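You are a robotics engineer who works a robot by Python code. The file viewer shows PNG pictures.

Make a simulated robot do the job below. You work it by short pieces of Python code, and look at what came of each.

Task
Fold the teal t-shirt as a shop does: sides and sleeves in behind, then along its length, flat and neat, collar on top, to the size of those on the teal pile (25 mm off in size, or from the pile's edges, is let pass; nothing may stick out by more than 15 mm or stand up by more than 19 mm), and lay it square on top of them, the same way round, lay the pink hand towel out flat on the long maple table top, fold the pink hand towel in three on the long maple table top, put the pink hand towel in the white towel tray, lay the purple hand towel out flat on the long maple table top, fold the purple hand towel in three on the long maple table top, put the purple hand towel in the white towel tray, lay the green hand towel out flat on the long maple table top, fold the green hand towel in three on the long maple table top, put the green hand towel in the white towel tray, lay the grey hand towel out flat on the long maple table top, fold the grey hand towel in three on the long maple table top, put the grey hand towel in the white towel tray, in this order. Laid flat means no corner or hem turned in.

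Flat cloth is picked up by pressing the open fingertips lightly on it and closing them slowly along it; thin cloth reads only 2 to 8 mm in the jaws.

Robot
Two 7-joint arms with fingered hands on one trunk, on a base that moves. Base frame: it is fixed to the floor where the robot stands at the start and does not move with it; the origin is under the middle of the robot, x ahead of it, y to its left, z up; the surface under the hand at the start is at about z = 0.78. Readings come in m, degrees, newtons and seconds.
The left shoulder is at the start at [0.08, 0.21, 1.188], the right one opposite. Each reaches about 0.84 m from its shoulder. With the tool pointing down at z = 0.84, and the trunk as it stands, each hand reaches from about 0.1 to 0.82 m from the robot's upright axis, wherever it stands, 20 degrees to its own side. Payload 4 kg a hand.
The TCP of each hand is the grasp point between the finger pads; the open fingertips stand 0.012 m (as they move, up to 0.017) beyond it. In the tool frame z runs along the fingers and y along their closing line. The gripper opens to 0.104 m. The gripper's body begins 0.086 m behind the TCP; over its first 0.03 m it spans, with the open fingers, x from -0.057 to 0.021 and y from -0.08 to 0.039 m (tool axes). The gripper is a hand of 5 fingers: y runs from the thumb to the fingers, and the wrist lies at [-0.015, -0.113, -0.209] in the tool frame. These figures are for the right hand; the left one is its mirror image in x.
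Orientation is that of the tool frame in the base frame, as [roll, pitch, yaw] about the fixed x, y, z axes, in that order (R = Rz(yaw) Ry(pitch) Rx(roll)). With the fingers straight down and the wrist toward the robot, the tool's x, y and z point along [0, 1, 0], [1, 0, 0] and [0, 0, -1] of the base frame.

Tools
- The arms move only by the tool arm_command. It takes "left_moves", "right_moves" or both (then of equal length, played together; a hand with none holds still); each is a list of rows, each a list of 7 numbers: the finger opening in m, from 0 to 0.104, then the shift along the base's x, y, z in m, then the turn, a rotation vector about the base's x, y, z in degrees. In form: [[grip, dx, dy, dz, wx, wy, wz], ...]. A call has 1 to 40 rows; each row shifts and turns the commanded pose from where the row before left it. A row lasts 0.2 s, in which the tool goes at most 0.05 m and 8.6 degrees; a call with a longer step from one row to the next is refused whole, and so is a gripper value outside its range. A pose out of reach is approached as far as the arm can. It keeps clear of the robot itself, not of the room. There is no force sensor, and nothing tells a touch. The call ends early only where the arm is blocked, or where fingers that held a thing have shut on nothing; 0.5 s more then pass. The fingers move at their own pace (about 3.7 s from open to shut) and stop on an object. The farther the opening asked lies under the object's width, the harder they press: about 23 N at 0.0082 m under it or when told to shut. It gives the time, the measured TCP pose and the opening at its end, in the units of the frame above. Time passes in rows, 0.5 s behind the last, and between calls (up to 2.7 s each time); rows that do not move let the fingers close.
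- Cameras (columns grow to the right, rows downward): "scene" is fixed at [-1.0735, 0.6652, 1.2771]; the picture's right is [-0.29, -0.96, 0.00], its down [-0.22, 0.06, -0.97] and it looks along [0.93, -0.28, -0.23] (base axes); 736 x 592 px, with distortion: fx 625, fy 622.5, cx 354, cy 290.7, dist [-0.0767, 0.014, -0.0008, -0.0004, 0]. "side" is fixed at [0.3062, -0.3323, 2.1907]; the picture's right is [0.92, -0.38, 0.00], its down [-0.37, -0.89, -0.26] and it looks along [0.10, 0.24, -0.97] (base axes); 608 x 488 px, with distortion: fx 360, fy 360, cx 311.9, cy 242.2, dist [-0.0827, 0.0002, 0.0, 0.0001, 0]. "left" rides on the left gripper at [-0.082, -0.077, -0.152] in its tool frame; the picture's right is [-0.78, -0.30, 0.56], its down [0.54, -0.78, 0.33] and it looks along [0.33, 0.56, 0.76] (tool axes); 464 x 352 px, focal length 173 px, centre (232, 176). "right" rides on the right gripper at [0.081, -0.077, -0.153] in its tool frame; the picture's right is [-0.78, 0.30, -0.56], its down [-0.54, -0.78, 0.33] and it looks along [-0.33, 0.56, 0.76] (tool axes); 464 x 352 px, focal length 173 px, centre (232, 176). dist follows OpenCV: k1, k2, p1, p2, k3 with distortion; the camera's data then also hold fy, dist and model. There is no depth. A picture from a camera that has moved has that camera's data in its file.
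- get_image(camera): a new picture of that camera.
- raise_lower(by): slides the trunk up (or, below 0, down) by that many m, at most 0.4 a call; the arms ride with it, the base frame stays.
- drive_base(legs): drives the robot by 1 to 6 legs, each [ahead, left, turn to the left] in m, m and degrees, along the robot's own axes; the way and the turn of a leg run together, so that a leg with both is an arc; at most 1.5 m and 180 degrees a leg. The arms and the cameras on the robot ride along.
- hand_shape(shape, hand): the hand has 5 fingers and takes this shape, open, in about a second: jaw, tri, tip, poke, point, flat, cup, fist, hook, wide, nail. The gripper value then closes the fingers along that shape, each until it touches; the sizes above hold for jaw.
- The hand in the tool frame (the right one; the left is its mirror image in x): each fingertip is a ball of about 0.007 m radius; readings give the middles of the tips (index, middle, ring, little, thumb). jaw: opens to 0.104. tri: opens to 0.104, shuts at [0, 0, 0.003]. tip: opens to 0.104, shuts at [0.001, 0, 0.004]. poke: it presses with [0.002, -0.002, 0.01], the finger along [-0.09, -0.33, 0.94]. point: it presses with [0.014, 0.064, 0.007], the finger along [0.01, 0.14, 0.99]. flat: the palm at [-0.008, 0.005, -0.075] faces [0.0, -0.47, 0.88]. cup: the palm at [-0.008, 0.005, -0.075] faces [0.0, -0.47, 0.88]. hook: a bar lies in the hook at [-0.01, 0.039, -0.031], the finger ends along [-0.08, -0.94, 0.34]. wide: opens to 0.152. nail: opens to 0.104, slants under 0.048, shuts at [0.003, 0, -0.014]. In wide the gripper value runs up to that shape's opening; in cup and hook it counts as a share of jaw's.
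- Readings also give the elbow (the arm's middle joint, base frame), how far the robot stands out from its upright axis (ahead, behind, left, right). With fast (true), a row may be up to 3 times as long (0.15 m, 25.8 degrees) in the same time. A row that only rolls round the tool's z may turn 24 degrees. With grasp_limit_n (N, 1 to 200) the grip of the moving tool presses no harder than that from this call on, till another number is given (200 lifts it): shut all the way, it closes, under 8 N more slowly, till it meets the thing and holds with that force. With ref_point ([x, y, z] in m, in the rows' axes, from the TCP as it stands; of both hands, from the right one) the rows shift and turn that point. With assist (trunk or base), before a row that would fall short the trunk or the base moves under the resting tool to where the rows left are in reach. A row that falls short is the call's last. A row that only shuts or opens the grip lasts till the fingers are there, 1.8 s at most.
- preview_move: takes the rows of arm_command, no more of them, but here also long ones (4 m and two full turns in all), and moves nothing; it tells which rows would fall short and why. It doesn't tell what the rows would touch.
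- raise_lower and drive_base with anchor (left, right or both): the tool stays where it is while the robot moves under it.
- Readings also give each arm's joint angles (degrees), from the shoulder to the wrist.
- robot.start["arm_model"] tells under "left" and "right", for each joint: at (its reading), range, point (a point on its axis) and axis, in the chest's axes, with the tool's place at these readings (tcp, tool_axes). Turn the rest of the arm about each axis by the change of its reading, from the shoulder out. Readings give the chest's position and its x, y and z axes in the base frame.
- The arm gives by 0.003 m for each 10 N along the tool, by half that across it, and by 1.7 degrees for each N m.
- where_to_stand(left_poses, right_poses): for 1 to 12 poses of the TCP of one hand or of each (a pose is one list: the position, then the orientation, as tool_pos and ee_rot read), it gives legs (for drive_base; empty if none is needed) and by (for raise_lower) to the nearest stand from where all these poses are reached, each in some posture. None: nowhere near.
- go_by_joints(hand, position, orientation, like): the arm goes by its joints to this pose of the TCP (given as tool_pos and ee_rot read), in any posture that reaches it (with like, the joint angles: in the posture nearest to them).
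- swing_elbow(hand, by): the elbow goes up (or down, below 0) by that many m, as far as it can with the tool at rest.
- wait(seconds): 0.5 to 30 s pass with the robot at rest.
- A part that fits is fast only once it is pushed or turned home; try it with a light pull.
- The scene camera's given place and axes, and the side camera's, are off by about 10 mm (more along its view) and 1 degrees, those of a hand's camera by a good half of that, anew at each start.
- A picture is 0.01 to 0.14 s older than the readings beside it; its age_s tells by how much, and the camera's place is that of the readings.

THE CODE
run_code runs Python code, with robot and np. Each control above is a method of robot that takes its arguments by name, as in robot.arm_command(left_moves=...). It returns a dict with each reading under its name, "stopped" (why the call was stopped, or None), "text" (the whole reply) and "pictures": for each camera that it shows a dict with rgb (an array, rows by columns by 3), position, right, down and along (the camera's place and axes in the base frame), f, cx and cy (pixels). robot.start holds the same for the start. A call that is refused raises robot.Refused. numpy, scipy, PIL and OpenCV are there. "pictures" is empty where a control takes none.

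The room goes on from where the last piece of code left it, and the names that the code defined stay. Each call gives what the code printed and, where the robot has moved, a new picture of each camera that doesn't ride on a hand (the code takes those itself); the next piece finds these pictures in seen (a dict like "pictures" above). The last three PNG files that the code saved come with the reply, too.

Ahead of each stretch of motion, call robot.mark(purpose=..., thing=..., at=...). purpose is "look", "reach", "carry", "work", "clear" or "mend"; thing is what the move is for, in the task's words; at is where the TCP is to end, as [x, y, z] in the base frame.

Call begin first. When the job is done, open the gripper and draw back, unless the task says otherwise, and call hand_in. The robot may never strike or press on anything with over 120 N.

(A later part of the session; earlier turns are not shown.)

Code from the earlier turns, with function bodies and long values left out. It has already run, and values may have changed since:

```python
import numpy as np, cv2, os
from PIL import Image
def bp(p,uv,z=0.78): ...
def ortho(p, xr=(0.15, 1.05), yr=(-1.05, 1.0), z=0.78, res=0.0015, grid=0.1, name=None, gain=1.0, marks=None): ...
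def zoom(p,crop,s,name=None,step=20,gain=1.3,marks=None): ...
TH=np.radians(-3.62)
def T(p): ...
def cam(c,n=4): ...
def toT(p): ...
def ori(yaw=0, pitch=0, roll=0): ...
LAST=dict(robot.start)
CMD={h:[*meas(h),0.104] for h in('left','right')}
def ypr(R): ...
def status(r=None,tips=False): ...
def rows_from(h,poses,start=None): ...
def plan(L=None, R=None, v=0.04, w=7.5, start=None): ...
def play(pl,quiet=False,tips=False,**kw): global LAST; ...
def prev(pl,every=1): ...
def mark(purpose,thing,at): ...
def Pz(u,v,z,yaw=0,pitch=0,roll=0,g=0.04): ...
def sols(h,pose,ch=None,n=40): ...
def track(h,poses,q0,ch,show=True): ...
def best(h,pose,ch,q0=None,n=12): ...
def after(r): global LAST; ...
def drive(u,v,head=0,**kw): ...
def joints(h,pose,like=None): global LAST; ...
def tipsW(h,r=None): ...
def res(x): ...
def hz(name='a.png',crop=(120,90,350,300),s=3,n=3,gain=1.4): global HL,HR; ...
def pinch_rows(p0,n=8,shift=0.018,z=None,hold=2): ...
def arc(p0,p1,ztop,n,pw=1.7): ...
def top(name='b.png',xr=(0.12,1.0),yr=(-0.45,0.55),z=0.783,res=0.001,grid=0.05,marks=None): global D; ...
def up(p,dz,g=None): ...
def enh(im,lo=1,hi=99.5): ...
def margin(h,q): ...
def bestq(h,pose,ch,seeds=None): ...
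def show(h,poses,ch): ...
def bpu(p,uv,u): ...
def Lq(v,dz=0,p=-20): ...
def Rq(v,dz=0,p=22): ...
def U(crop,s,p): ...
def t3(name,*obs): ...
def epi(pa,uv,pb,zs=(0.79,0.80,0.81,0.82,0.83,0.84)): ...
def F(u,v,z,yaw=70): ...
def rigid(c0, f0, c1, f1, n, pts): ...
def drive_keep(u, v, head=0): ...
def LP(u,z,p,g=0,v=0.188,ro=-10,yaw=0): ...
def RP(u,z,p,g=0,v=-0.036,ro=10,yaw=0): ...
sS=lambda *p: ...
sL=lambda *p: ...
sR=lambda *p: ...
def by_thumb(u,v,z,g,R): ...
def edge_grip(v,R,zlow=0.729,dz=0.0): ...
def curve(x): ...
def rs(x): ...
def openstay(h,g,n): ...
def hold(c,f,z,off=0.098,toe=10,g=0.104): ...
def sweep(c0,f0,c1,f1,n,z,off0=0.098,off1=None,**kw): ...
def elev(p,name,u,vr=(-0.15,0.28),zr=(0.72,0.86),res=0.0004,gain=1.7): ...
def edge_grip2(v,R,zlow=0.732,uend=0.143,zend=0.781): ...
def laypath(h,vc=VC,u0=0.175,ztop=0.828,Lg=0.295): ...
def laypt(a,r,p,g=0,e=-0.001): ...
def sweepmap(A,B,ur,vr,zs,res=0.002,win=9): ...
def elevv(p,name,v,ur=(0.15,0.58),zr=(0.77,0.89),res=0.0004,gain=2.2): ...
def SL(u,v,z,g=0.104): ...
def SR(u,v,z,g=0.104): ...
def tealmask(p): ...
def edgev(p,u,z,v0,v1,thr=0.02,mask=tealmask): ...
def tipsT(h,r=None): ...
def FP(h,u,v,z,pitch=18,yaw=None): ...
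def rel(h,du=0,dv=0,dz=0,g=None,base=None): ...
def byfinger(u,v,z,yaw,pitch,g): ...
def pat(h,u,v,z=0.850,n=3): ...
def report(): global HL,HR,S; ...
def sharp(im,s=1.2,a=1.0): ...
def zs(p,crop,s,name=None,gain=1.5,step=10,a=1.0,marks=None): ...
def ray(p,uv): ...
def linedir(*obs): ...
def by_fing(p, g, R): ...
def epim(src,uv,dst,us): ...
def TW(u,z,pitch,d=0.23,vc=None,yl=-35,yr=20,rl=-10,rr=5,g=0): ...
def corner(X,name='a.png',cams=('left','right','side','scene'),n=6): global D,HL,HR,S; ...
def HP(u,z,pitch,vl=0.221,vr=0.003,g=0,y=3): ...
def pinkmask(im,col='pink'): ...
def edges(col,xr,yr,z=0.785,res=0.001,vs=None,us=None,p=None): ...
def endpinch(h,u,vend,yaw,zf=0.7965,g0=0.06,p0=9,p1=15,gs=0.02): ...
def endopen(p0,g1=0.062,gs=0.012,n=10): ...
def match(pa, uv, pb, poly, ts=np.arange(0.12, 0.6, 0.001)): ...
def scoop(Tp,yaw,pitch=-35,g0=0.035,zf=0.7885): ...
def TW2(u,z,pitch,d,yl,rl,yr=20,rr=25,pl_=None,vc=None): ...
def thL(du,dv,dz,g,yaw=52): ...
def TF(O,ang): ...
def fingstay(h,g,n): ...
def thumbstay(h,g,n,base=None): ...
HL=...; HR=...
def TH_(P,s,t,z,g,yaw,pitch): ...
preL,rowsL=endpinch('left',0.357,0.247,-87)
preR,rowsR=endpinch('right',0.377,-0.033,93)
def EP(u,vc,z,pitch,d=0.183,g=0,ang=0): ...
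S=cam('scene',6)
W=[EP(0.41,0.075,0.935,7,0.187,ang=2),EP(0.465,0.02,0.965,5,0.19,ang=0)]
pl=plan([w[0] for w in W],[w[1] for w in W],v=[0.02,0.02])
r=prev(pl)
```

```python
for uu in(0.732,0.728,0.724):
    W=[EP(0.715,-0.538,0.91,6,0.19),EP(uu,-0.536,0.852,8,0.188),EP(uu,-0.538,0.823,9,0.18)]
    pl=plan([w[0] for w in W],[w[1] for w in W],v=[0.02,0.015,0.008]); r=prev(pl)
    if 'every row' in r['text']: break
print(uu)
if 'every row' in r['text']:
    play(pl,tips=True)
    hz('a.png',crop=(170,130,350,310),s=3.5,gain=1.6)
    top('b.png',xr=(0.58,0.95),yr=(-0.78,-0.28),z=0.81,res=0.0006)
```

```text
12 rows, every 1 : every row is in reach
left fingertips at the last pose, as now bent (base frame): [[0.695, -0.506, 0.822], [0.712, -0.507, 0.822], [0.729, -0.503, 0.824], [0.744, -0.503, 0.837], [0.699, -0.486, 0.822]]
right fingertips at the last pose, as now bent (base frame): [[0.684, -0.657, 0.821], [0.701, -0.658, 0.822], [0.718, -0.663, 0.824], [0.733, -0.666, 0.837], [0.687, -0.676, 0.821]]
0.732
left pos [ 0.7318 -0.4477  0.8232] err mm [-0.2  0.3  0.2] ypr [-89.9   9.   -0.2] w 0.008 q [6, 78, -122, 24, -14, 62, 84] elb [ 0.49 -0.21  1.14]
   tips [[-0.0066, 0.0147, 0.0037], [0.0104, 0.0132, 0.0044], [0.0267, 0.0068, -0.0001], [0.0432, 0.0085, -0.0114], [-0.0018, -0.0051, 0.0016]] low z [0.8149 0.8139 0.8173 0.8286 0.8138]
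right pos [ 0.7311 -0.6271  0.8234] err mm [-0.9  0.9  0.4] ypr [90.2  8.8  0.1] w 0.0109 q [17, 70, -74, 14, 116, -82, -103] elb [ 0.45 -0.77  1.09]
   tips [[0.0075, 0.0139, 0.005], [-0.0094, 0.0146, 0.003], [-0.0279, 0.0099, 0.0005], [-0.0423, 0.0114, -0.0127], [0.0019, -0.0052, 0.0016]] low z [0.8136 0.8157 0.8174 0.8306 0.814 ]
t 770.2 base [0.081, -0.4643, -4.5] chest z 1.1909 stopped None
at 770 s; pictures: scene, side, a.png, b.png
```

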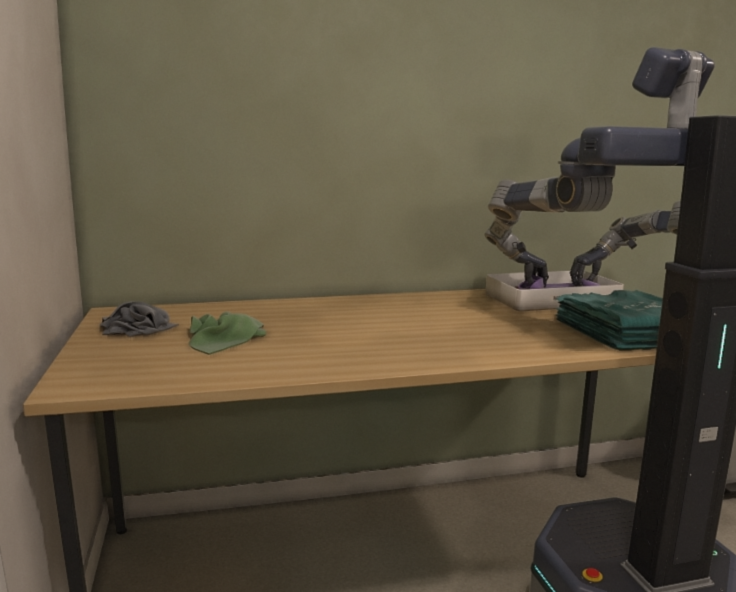

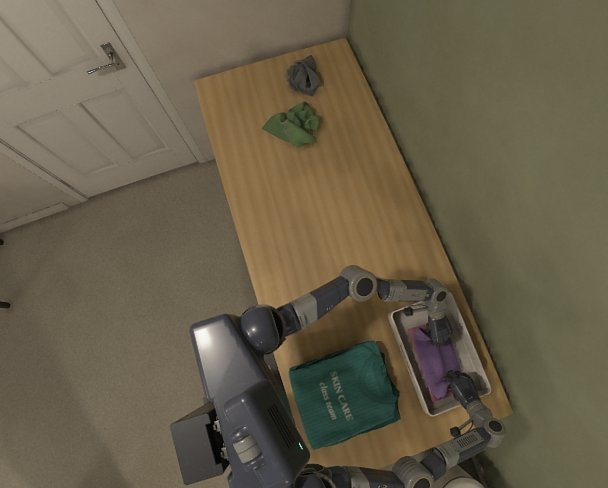

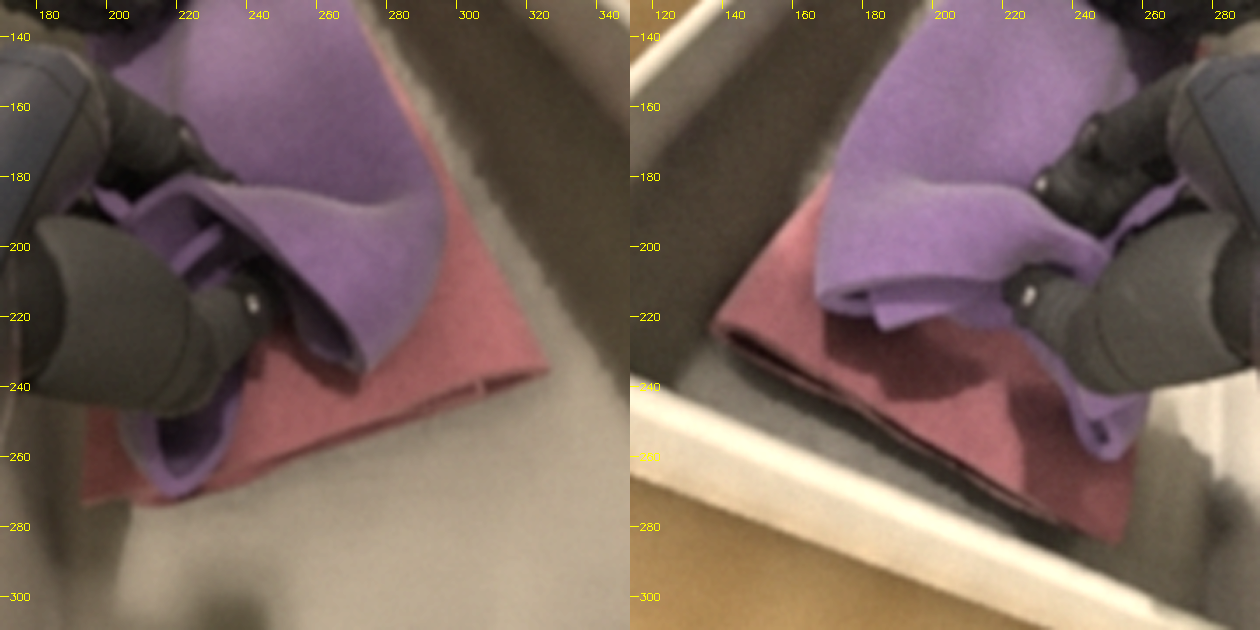

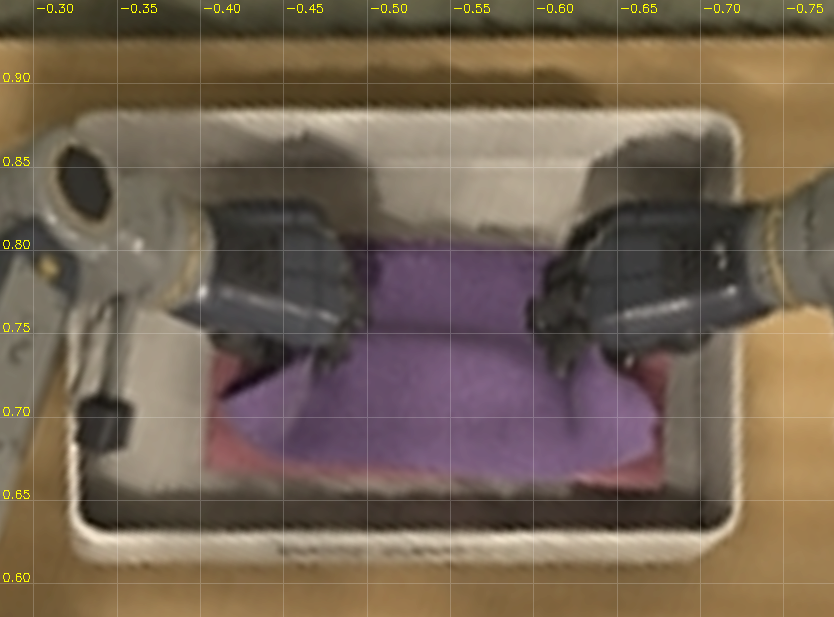

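```python
mark('clear','purple hand towel',(0.715,-0.42,0.90))
L=endopen(CMD['left']);R=endopen(CMD['right'],g1=0.058)
L+=[rel('left',-0.004,0.004,0.03,base=L[-1]),rel('left',-0.015,0.006,0.07,base=L[-1])]
R+=[rel('right',-0.004,0.0,0.03,base=R[-1]),rel('right',-0.015,-0.002,0.07,base=R[-1])]
pl=plan(L,R,v=[0.01]*10+[0.012,0.02]); r=prev(pl)
if 'every row' in r['text']:
    play(pl)
    hz('a.png',crop=(150,130,350,330),s=3.3,gain=1.6)
    top('b.png',xr=(0.58,0.95),yr=(-0.78,-0.28),z=0.81,res=0.0006)
```

```text
16 rows, every 1 : every row is in reach
left fingertips at the last pose, as now bent (base frame): [[0.682, -0.475, 0.892], [0.699, -0.476, 0.892], [0.715, -0.469, 0.895], [0.731, -0.47, 0.907], [0.687, -0.456, 0.892]]
right fingertips at the last pose, as now bent (base frame): [[0.667, -0.681, 0.891], [0.684, -0.682, 0.892], [0.702, -0.687, 0.894], [0.717, -0.689, 0.907], [0.671, -0.7, 0.891]]
left pos [ 0.7171 -0.4156  0.8927] err mm [ 0.1  1.8 -0.4] ypr [-89.8   9.   -0.2] w 0.0623 q [17, 90, -124, 43, -13, 59, 88] elb [ 0.48 -0.15  1.2 ]
right pos [ 0.7152 -0.6522  0.8932] err mm [-1.8  0.5 -0.2] ypr [90.2  8.8  0.1] w 0.0577 q [29, 74, -76, 34, 116, -84, -92] elb [ 0.43 -0.83  1.11]
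t 774.4 base [0.081, -0.4643, -4.5] chest z 1.191 stopped None
at 774 s; pictures: scene, side, a.png, b.png
```

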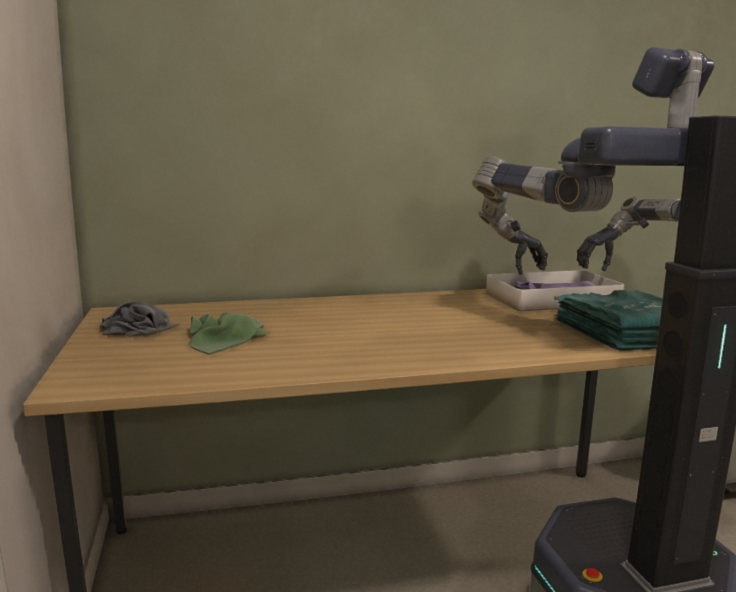

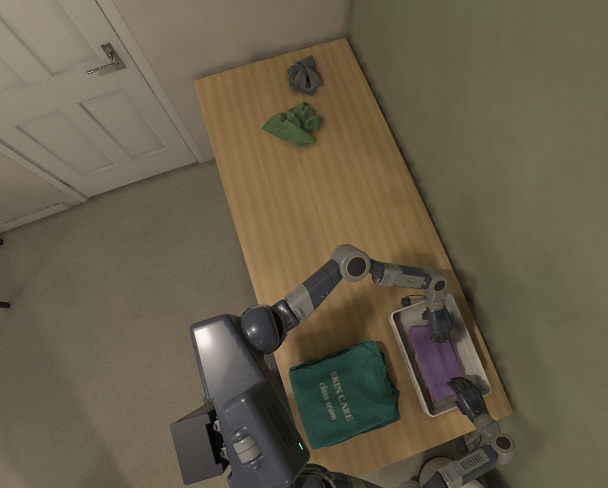

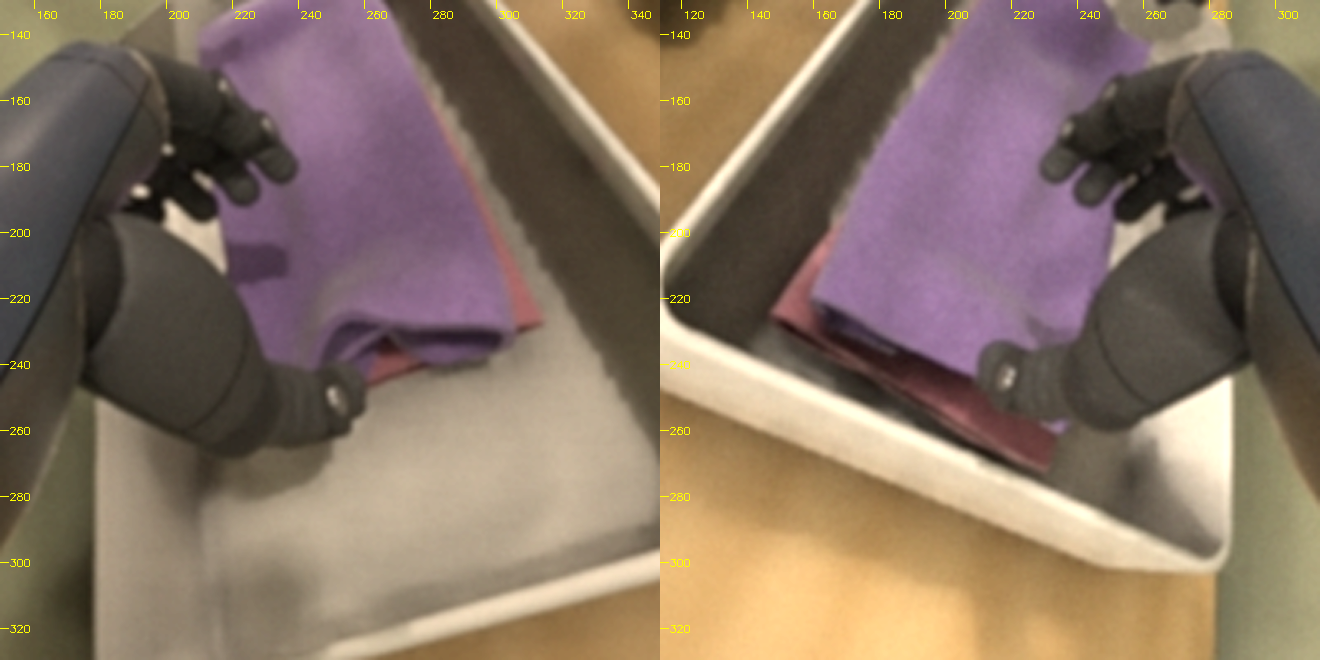

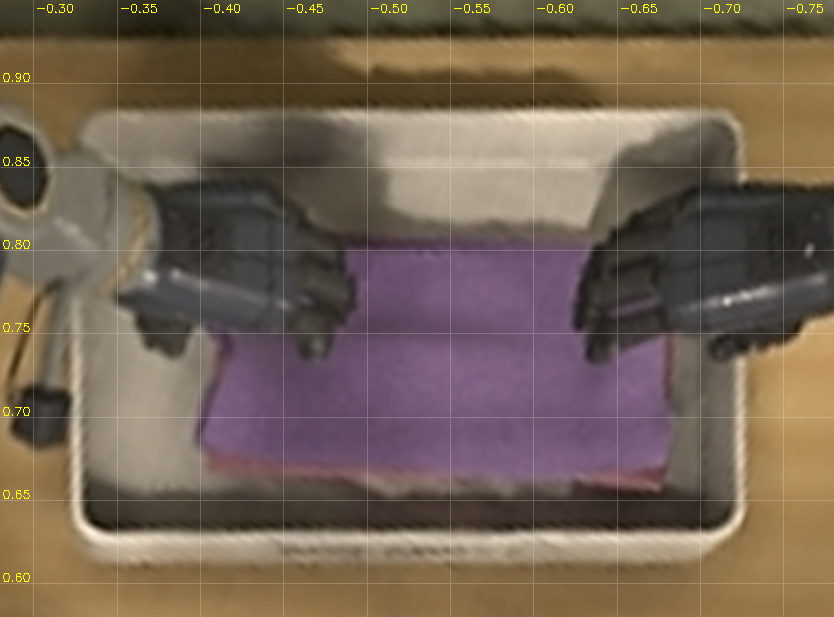

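```python
HL=cam('left',8);HR=cam('right',8);S=cam('scene',8)
Image.fromarray(np.hstack([zs(HL,(235,205,320,260),8,gain=1.8),zs(HR,(145,205,245,280),6,gain=1.8)[:440]])).save('a.png')
Image.fromarray(zs(S,(500,262,620,305),10,gain=1.6)).save('c.png')
Image.fromarray(np.hstack([zs(HL,(190,70,290,150),6,gain=1.8),zs(HR,(174,70,274,150),6,gain=1.8)])).save('b.png')
```

```text
at 774 s; pictures: a.png, c.png, b.png
```

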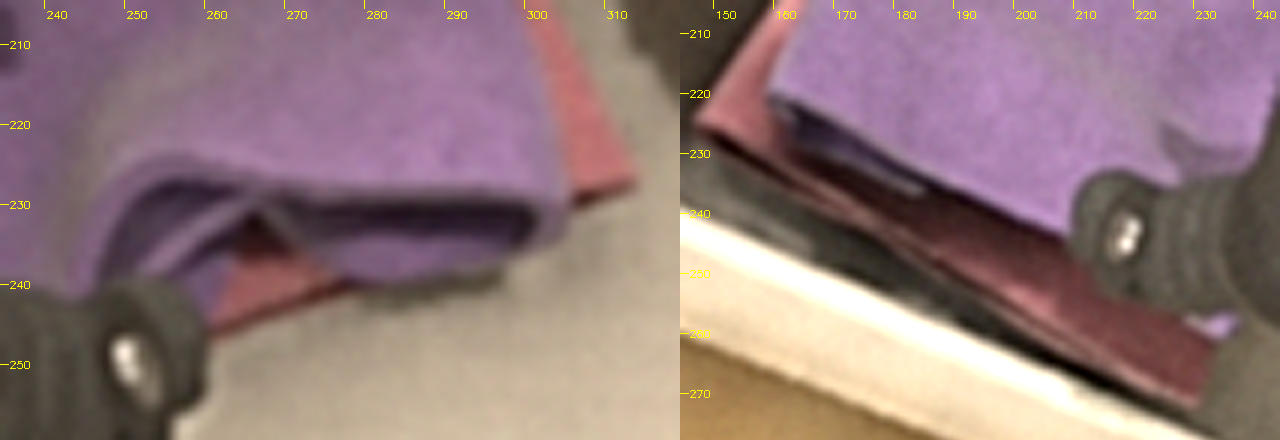

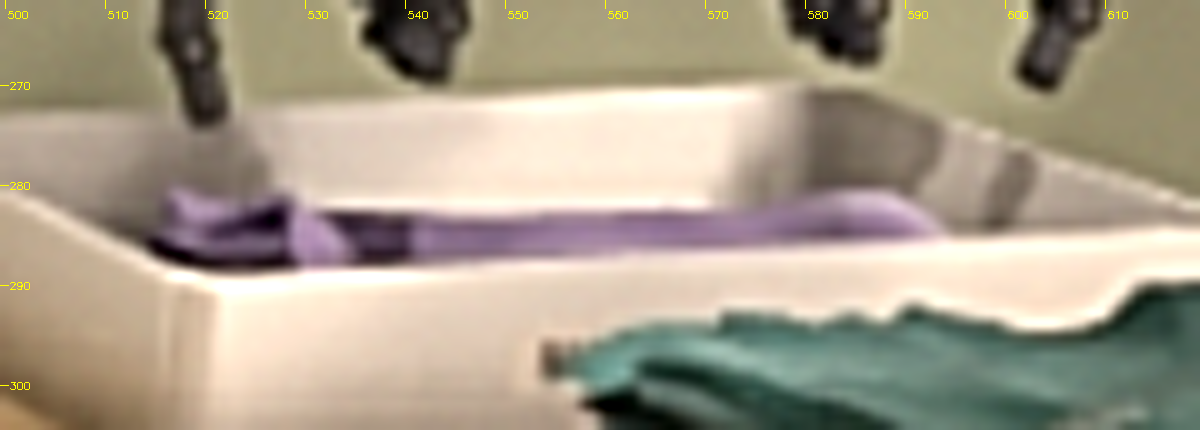

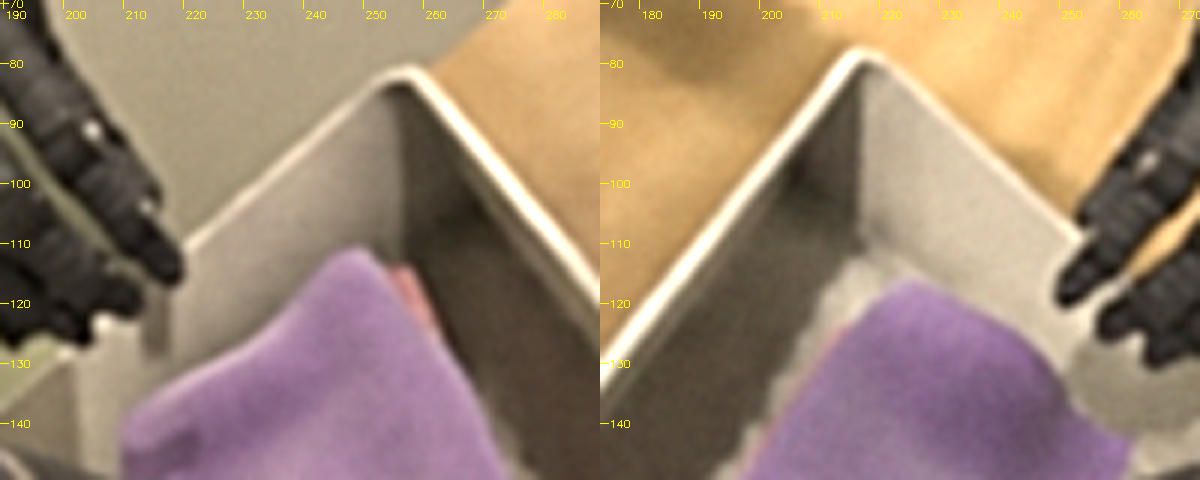

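```python
t3('arch',(HL,(256,224)),(S,(528.5,280.8)))
for uv in [(528.5,280.8),(517,280.5),(555,282.6),(586,280.5)]:
    q=toT(S); d=ray(q,uv)[0]; o=np.array(q['position'])
    print(uv,[np.round(o+d*(u-o[0])/d[0],3).tolist() for u in(0.70,0.745,0.80)])
for uv in[(256,224),(265.5,229),(303,230),(313,227)]: print(uv,[np.round(T(bp(HL,uv,z))[0],3).tolist() for z in(0.795,0.815,0.83)])
for uv in[(159.5,219.5),(185,236),(208,242),(236,259),(228,228),(147,224),(231,271)]: print(uv,[np.round(T(bp(HR,uv,z))[0],3).tolist() for z in(0.795,0.815)])
```

```text
arch [ 0.723 -0.411  0.846] [[0.1, 1.8], [0.7, -0.1]]
(528.5, 280.8) [[0.7, -0.396, 0.852], [0.745, -0.421, 0.841], [0.8, -0.451, 0.828]]
(517, 280.5) [[0.7, -0.355, 0.854], [0.745, -0.378, 0.844], [0.8, -0.407, 0.831]]
(555, 282.6) [[0.7, -0.494, 0.841], [0.745, -0.521, 0.83], [0.8, -0.554, 0.817]]
(586, 280.5) [[0.7, -0.61, 0.843], [0.745, -0.64, 0.832], [0.8, -0.677, 0.819]]
(256, 224) [[0.745, -0.439, 0.795], [0.736, -0.429, 0.815], [0.729, -0.421, 0.83]]
(265.5, 229) [[0.732, -0.425, 0.795], [0.725, -0.416, 0.815], [0.719, -0.409, 0.83]]
(303, 230) [[0.684, -0.401, 0.795], [0.68, -0.395, 0.815], [0.678, -0.389, 0.83]]
(313, 227) [[0.671, -0.4, 0.795], [0.668, -0.393, 0.815], [0.667, -0.388, 0.83]]
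(159.5, 219.5) [[0.668, -0.661, 0.795], [0.666, -0.669, 0.815]]
(185, 236) [[0.711, -0.666, 0.795], [0.704, -0.673, 0.815]]
(208, 242) [[0.748, -0.659, 0.795], [0.738, -0.667, 0.815]]
(236, 259) [[0.804, -0.663, 0.795], [0.79, -0.671, 0.815]]
(228, 228) [[0.776, -0.622, 0.795], [0.764, -0.633, 0.815]]
(147, 224) [[0.657, -0.673, 0.795], [0.656, -0.68, 0.815]]
(231, 271) [[0.799, -0.683, 0.795], [0.785, -0.688, 0.815]]
at 774 s; pictures: none, as the robot has not moved
```

```python
mark('work','purple hand towel',(0.722,-0.40,0.825))
Rl=ori(-90,-4,0)
L=[by_fing((0.72,-0.425,0.86),0.03,Rl),by_fing((0.722,-0.424,0.835),0.03,Rl),by_fing((0.721,-0.419,0.820),0.03,Rl),by_fing((0.719,-0.411,0.820),0.03,Rl),by_fing((0.712,-0.415,0.875),0.035,ori(-85,0,0))]
R=[Pz(0.70,-0.655,0.92,yaw=78,pitch=8,g=0.055),Pz(0.685,-0.657,0.94,yaw=66,pitch=7,g=0.05),Pz(0.675,-0.659,0.952,yaw=56,pitch=6,g=0.05),Pz(0.67,-0.66,0.958,yaw=48,pitch=5,g=0.05),Pz(0.65,-0.665,0.975,yaw=28,pitch=4,g=0.05)]
pl=plan(L,R,v=[0.015,0.012,0.008,0.008,0.02]); r=prev(pl)
if 'every row' in r['text']:
    play(pl)
    HL=cam('left',6);HR=cam('right',6);S=cam('scene',6)
    Image.fromarray(np.hstack([zs(HL,(190,160,340,290),4.5,gain=1.6),zs(HR,(120,130,270,260),4.5,gain=1.6)])).save('a.png')
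    Image.fromarray(zs(S,(500,262,620,305),10,gain=1.6)).save('c.png')
    top('b.png',xr=(0.58,0.95),yr=(-0.78,-0.28),z=0.81,res=0.0006)
```

```text
13 rows, every 1 : every row is in reach
left fingertips at the last pose, as now bent (base frame): [[0.679, -0.47, 0.876], [0.696, -0.471, 0.876], [0.713, -0.471, 0.88], [0.727, -0.473, 0.892], [0.683, -0.394, 0.876]]
right fingertips at the last pose, as now bent (base frame): [[0.636, -0.683, 0.974], [0.643, -0.698, 0.974], [0.651, -0.714, 0.978], [0.657, -0.727, 0.99], [0.572, -0.719, 0.97]]
left pos [ 0.7099 -0.3892  0.8789] err mm [ 0.   1.4 -0.1] ypr [-85.   -0.2   0. ] w 0.0347 q [19, 94, -125, 51, -23, 53, 99] elb [ 0.47 -0.14  1.22]
right pos [ 0.6478 -0.6639  0.9757] err mm [-2.2  1.1  0.7] ypr [28.   4.2  0.1] w 0.0508 q [60, 88, -91, 100, 78, -49, 15] elb [ 0.32 -0.94  1.18]
t 777.6 base [0.081, -0.4643, -4.5] chest z 1.1905 stopped None
at 778 s; pictures: scene, side, a.png, c.png, b.png
```

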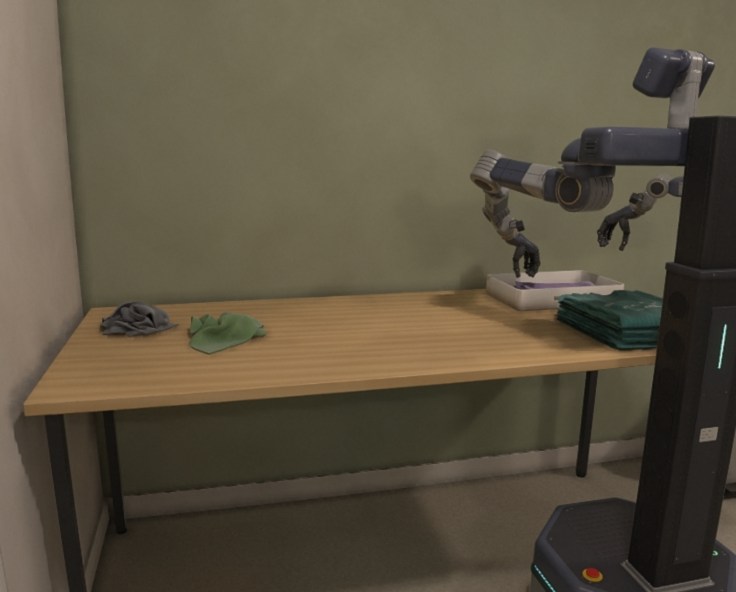

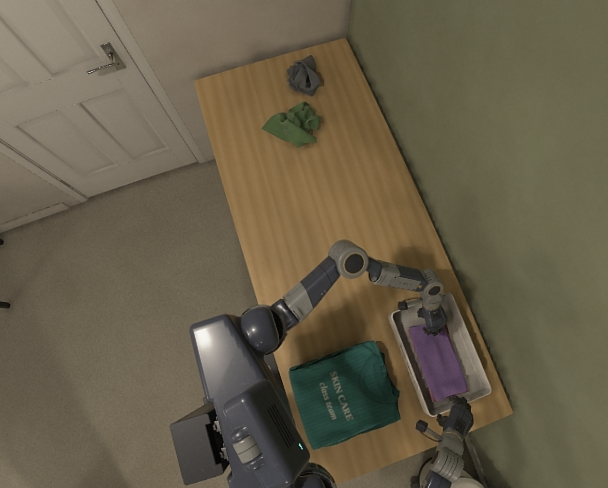

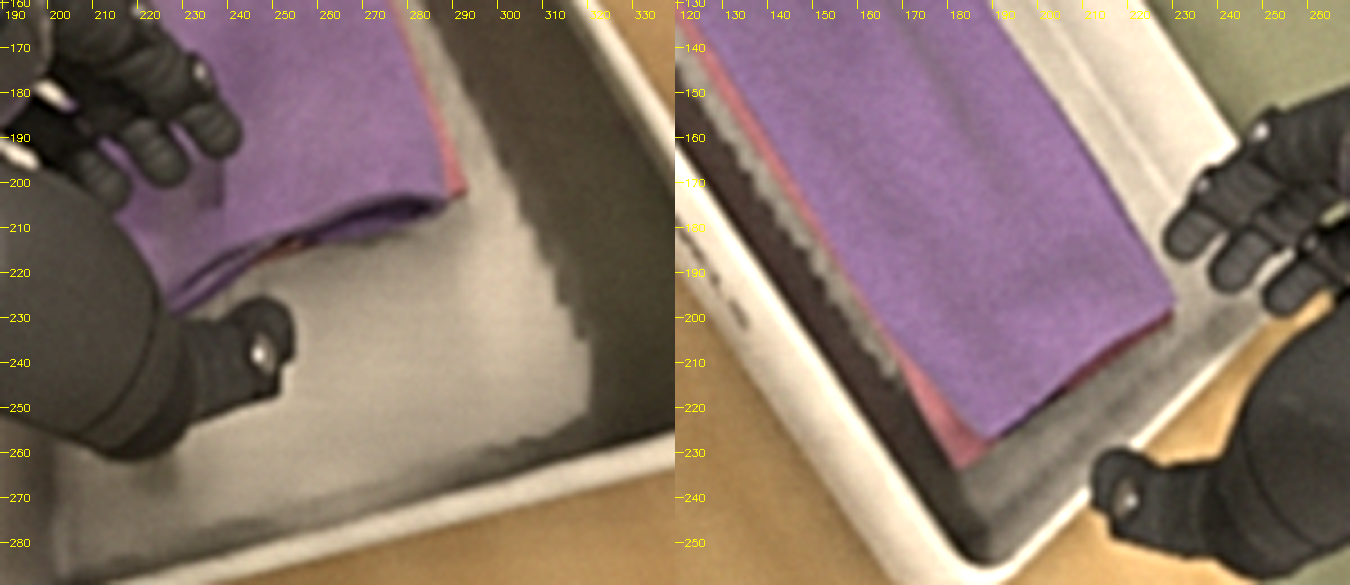

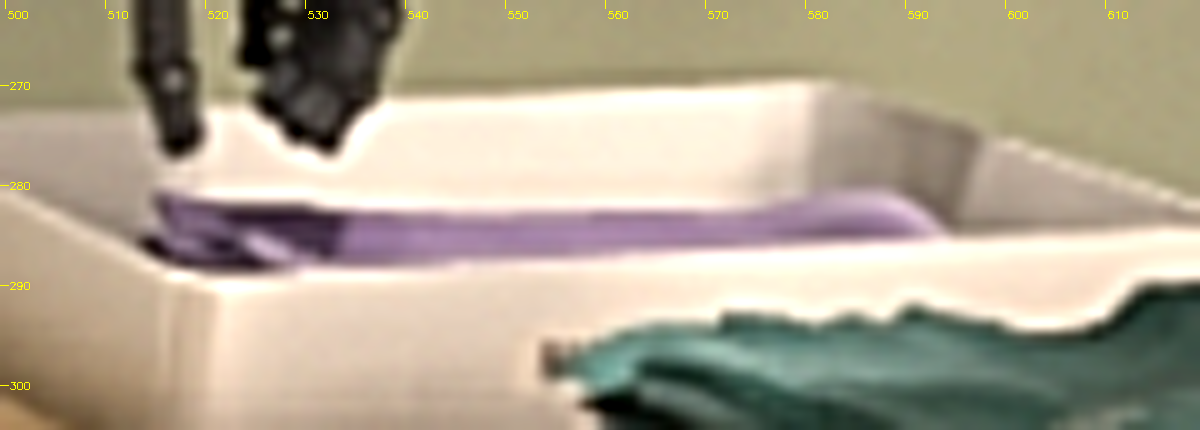

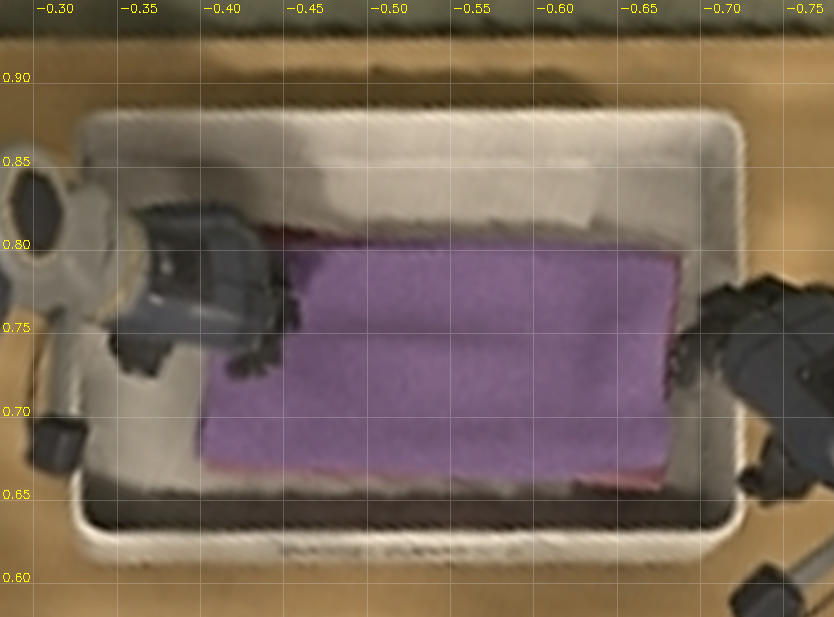

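```python
S=cam('scene',10);D=cam('side',10)
Image.fromarray(zs(S,(180,302,276,360),13,gain=1.6)).save('a.png')
ortho(toT(D),(0.34,0.80),(0.40,0.98),z=0.79,res=0.0005,grid=0.05,name='b.png',gain=1.5)
Image.fromarray(zs(S,(92,294,184,344),13,gain=2.0)).save('c.png')
```

```text
at 778 s; pictures: a.png, b.png, c.png
```

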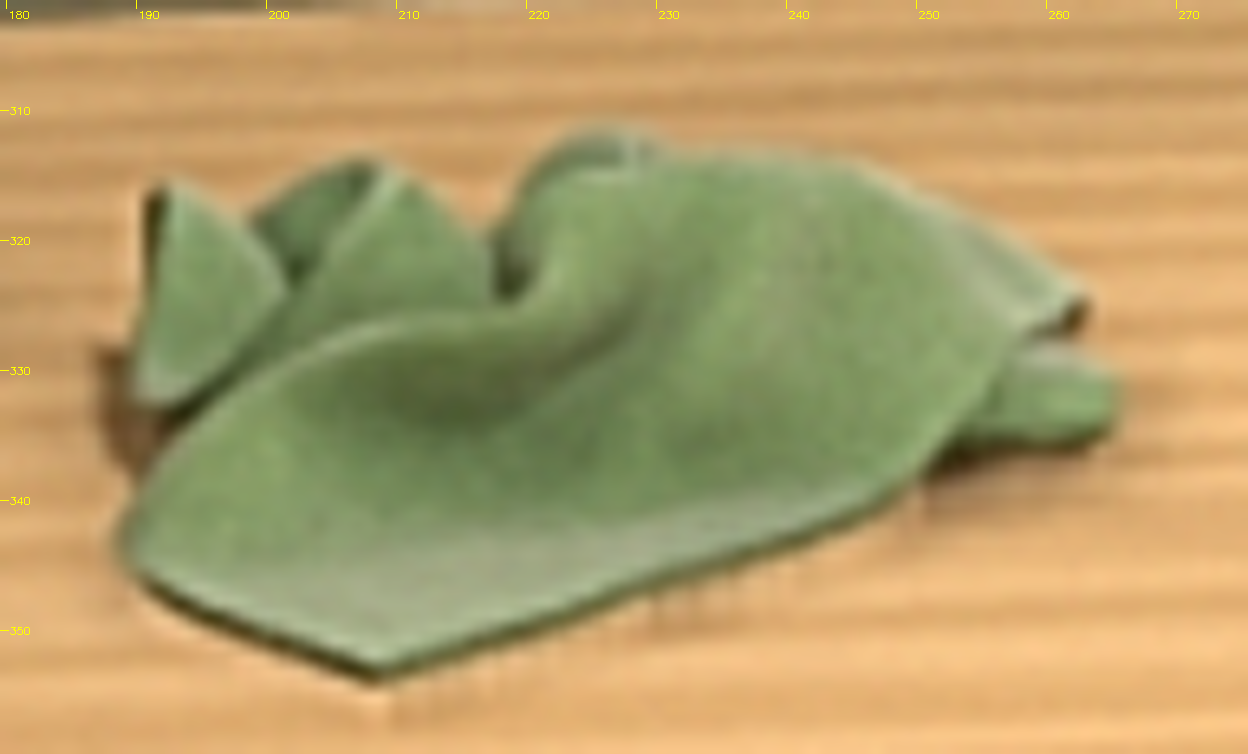

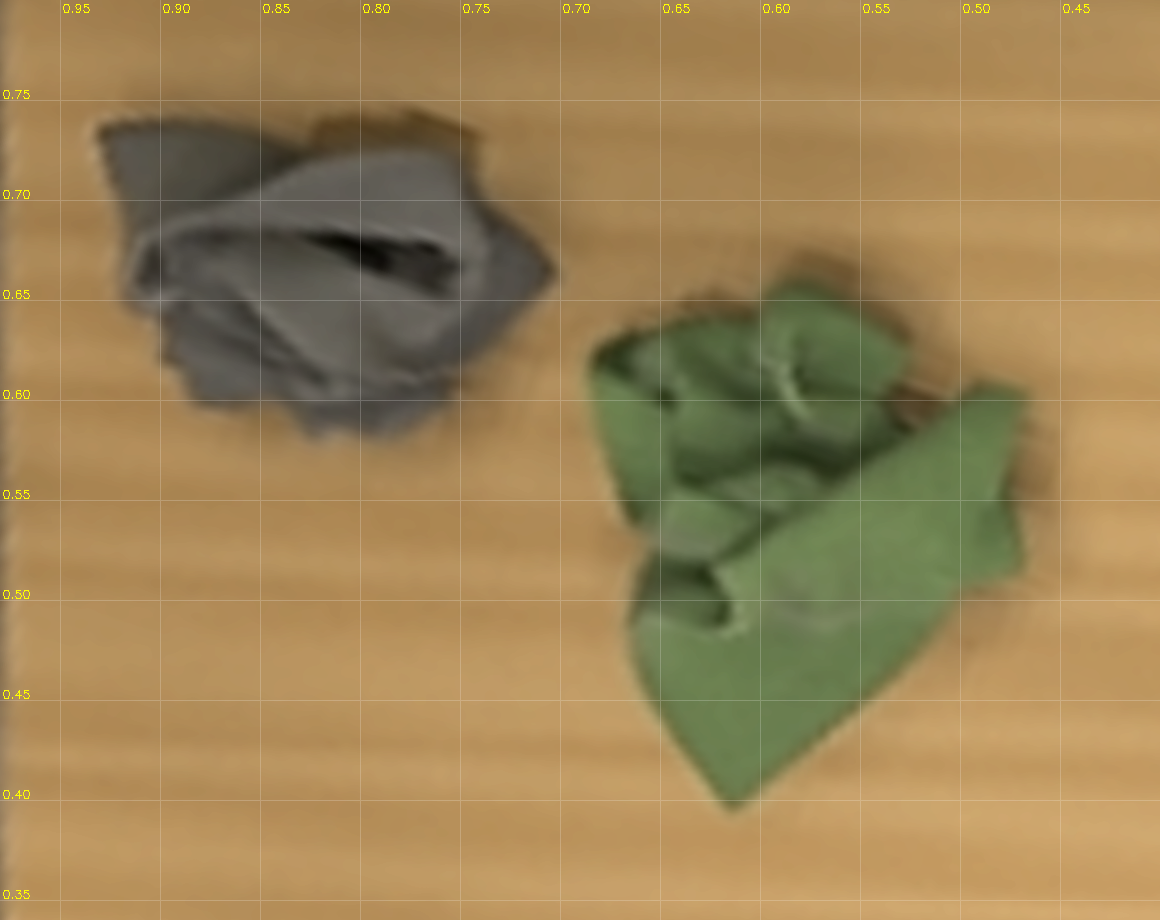

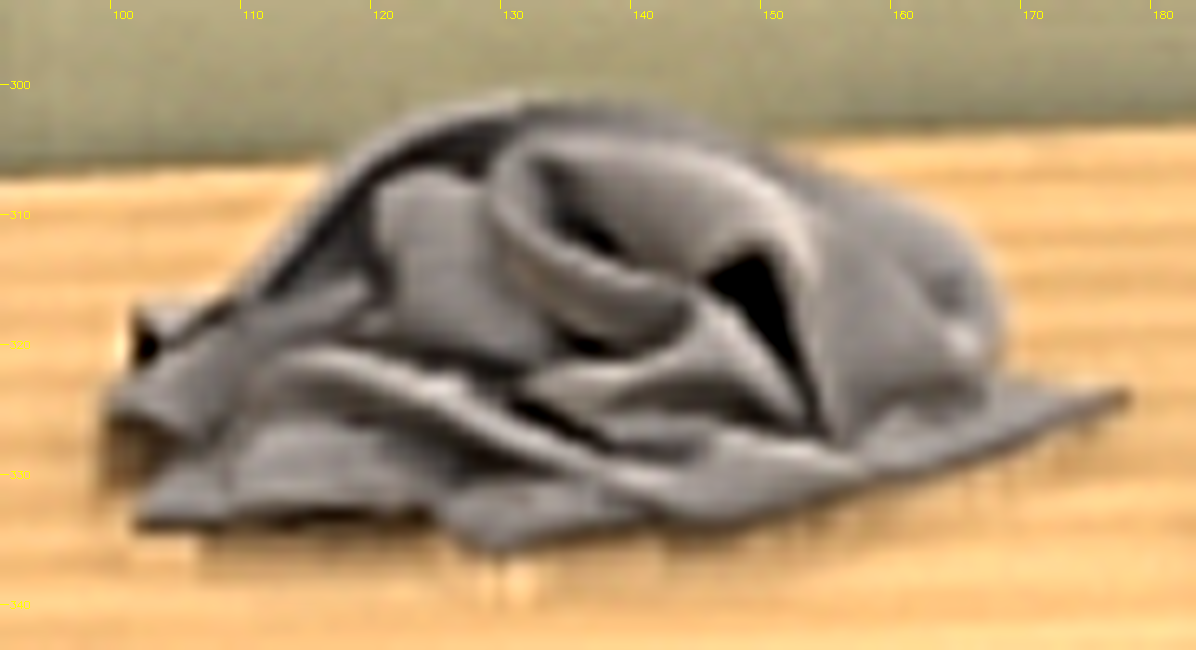

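```python
def basepose():
    b=LAST['robot x, y, heading']; return T(b[:2])[:2],b[2]-np.degrees(TH)
def RB(ah,lf,z,yaw=0,pitch=0,roll=0,g=0.04):
    o,hd=basepose(); a=np.radians(hd)
    return Pz(o[0]+ah*np.cos(a)-lf*np.sin(a),o[1]+ah*np.sin(a)+lf*np.cos(a),z,yaw+hd,pitch,roll,g)
def legs_to(pts):
    o,hd=basepose(); out=[]
    for u,v,h in pts:
        d=np.array([u,v])-o; a=np.radians(hd); d=np.array([d[0]*np.cos(a)+d[1]*np.sin(a),-d[0]*np.sin(a)+d[1]*np.cos(a)])
        th=np.radians(h-hd)
        if abs(th)>0.012:
            M=np.array([[np.sin(th),-(1-np.cos(th))],[1-np.cos(th),np.sin(th)]])/th; d=np.linalg.solve(M,d)
        else: th=0; h=hd
        out.append([float(d[0]),float(d[1]),float(np.degrees(th))]); o=np.array([u,v]); hd=h
    return out
def drive2(pts,**kw):
    r=robot.drive_base(legs=legs_to(pts),**kw); after(r); print(basepose()); return r
print(basepose())
mark('reach','green hand towel',(0.58,0.45,0.86))
L=[RB(0.57,0.085,0.95,yaw=-55,pitch=2,g=0.045),RB(0.47,0.13,0.99,yaw=8,pitch=8,g=0.05)]
R=[RB(0.53,-0.19,0.985,yaw=30,pitch=8,g=0.05),RB(0.50,-0.15,0.99,yaw=35,pitch=15,g=0.05)]
pl=plan(L,R,v=0.035,w=8); r=prev(pl)
print(legs_to([(0.0,-0.1,basepose()[1]),(-0.01,0.26,30)]))
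```

```text
(array([ 0.11015377, -0.45825935]), np.float64(-0.8800000000000003))
12 rows, every 1 : left hand would fall short: row 9, 10, 11, 12 (row 9: joint 5, 7 at its end (1 is at the shoulder); short by 0.014 m and 8.0 degrees; another posture of the arm reaches the last pose; with assist the robot looks for a place from which the rows are in reach)
left fingertips at the last pose, as now bent (base frame): [[0.584, -0.374, 0.99], [0.584, -0.357, 0.99], [0.583, -0.34, 0.994], [0.582, -0.327, 1.006], [0.535, -0.371, 0.984]]
right fingertips at the last pose, as now bent (base frame): [[0.592, -0.63, 0.995], [0.6, -0.645, 0.994], [0.608, -0.659, 0.998], [0.615, -0.673, 1.011], [0.54, -0.667, 0.978]]
[[-0.11564303282132649, 0.35652532585297014, 0.0], [0.08180944818711754, 0.3552363973582878, 30.88]]
at 778 s; pictures: scene, side
```

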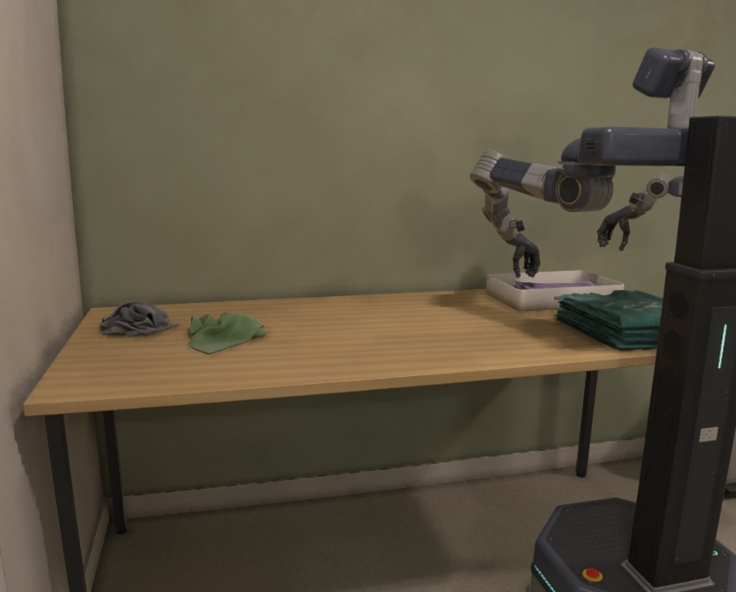

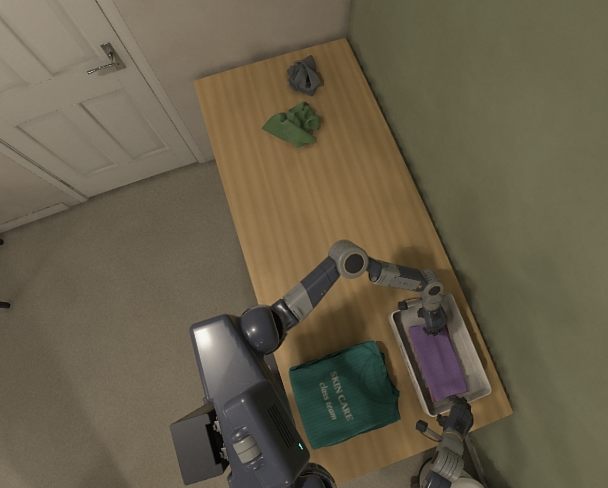

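```python
R=[RB(0.53,-0.19,0.985,yaw=30,pitch=8,g=0.05),RB(0.50,-0.15,0.99,yaw=35,pitch=15,g=0.05)]
for mid,pe in[((0.55,0.10,0.93,-55,12),12),((0.53,0.10,0.93,-55,20),15),((0.52,0.10,0.93,-70,8),12),((0.56,0.10,0.93,-45,25),20),((0.50,0.13,0.94,-60,15),15)]:
    L=[RB(mid[0],mid[1],mid[2],yaw=mid[3],pitch=mid[4],g=0.045),RB(0.47,0.13,0.97,yaw=8,pitch=pe,g=0.05)]
    pl=plan(L,R,v=0.035,w=8); r=robot.preview_move(left_moves=rows_from('left',pl['left']),right_moves=rows_from('right',pl['right'])); print(mid,r['text'][:150].split('\n')[0])
```

```text
(0.55, 0.1, 0.93, -55, 12) left hand would fall short: row 9, 10, 11, 12 (row 9: joint 5, 7 at its end (1 is at the shoulder); short by 0.008 m and 6.0 degrees; another posture 
(0.53, 0.1, 0.93, -55, 20) left hand would fall short: row 10, 11, 12, 13 (row 10: joint 5, 7 at its end (1 is at the shoulder); short by 0.005 m and 4.0 degrees; another postur
(0.52, 0.1, 0.93, -70, 8) left hand would fall short: row 10, 11, 12, 13 (row 10: joint 5, 7 at its end (1 is at the shoulder); short by 0.005 m and 7.0 degrees; another postur
(0.56, 0.1, 0.93, -45, 25) every row is in reach
(0.5, 0.13, 0.94, -60, 15) left hand would fall short: row 10, 11, 12, 13 (row 10: joint 5, 7 at its end (1 is at the shoulder); short by 0.004 m and 4.0 degrees; another postur
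at 778 s; pictures: scene, side
```

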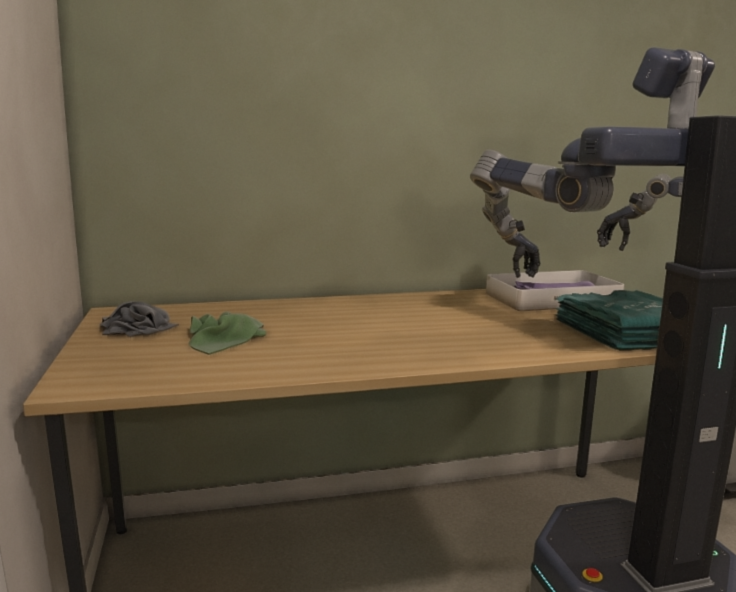

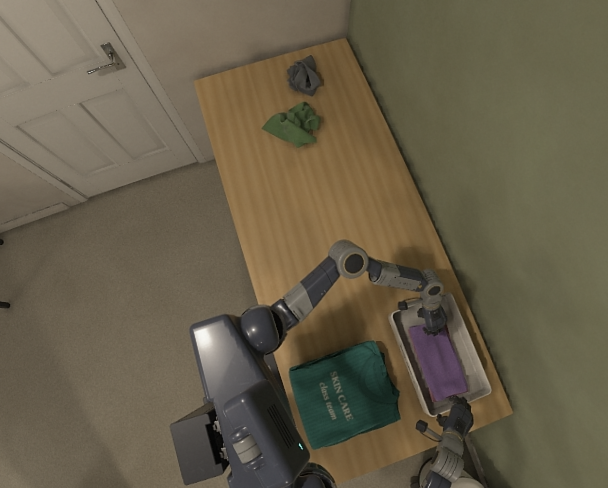

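```python
L=[RB(0.56,0.10,0.93,yaw=-45,pitch=25,g=0.045),RB(0.47,0.13,0.97,yaw=8,pitch=20,g=0.05)]
pl=plan(L,R,v=0.035,w=8); play(pl)
if not LAST['stopped']:
    drive2([(0.0,-0.1,basepose()[1]),(-0.01,0.26,30)])
    HL=cam('left',6);HR=cam('right',6)
    Image.fromarray(np.hstack([zoom(HL,(100,40,400,340),2.3,gain=1.4),zoom(HR,(64,40,364,340),2.3,gain=1.4)])).save('a.png')
```

```text
left pos [ 0.5817 -0.3343  0.9701] err mm [-0.4  1.2  0.1] ypr [ 6.9 20.2 -0.2] w 0.0486 q [41, 87, -106, 127, 21, -89, 103] elb [ 0.41 -0.04  1.18]
right pos [ 0.6069 -0.6148  0.9903] err mm [-0.9  1.1  0.3] ypr [33.9 14.6 -0. ] w 0.0508 q [66, 83, -91, 114, 67, -42, 20] elb [ 0.29 -0.95  1.15]
t 781.8 base [0.081, -0.4643, -4.5] chest z 1.19 stopped None
left pos [0.3366 0.6124 0.9697] err mm [0. 0. 0.] ypr [37.7 20.1 -0.1] w 0.0486 q [40, 87, -106, 127, 21, -89, 103] elb [0.05 0.78 1.18]
right pos [0.5011 0.3835 0.9901] err mm [0. 0. 0.] ypr [64.6 14.9  0.1] w 0.0504 q [66, 83, -91, 114, 67, -42, 20] elb [ 0.4  -0.07  1.15]
t 786.6 base [0.0098, 0.2623, 26.0] chest z 1.19 stopped None
(array([-0.00678089,  0.26239541]), np.float64(29.62))
at 787 s; pictures: scene, side, a.png
```

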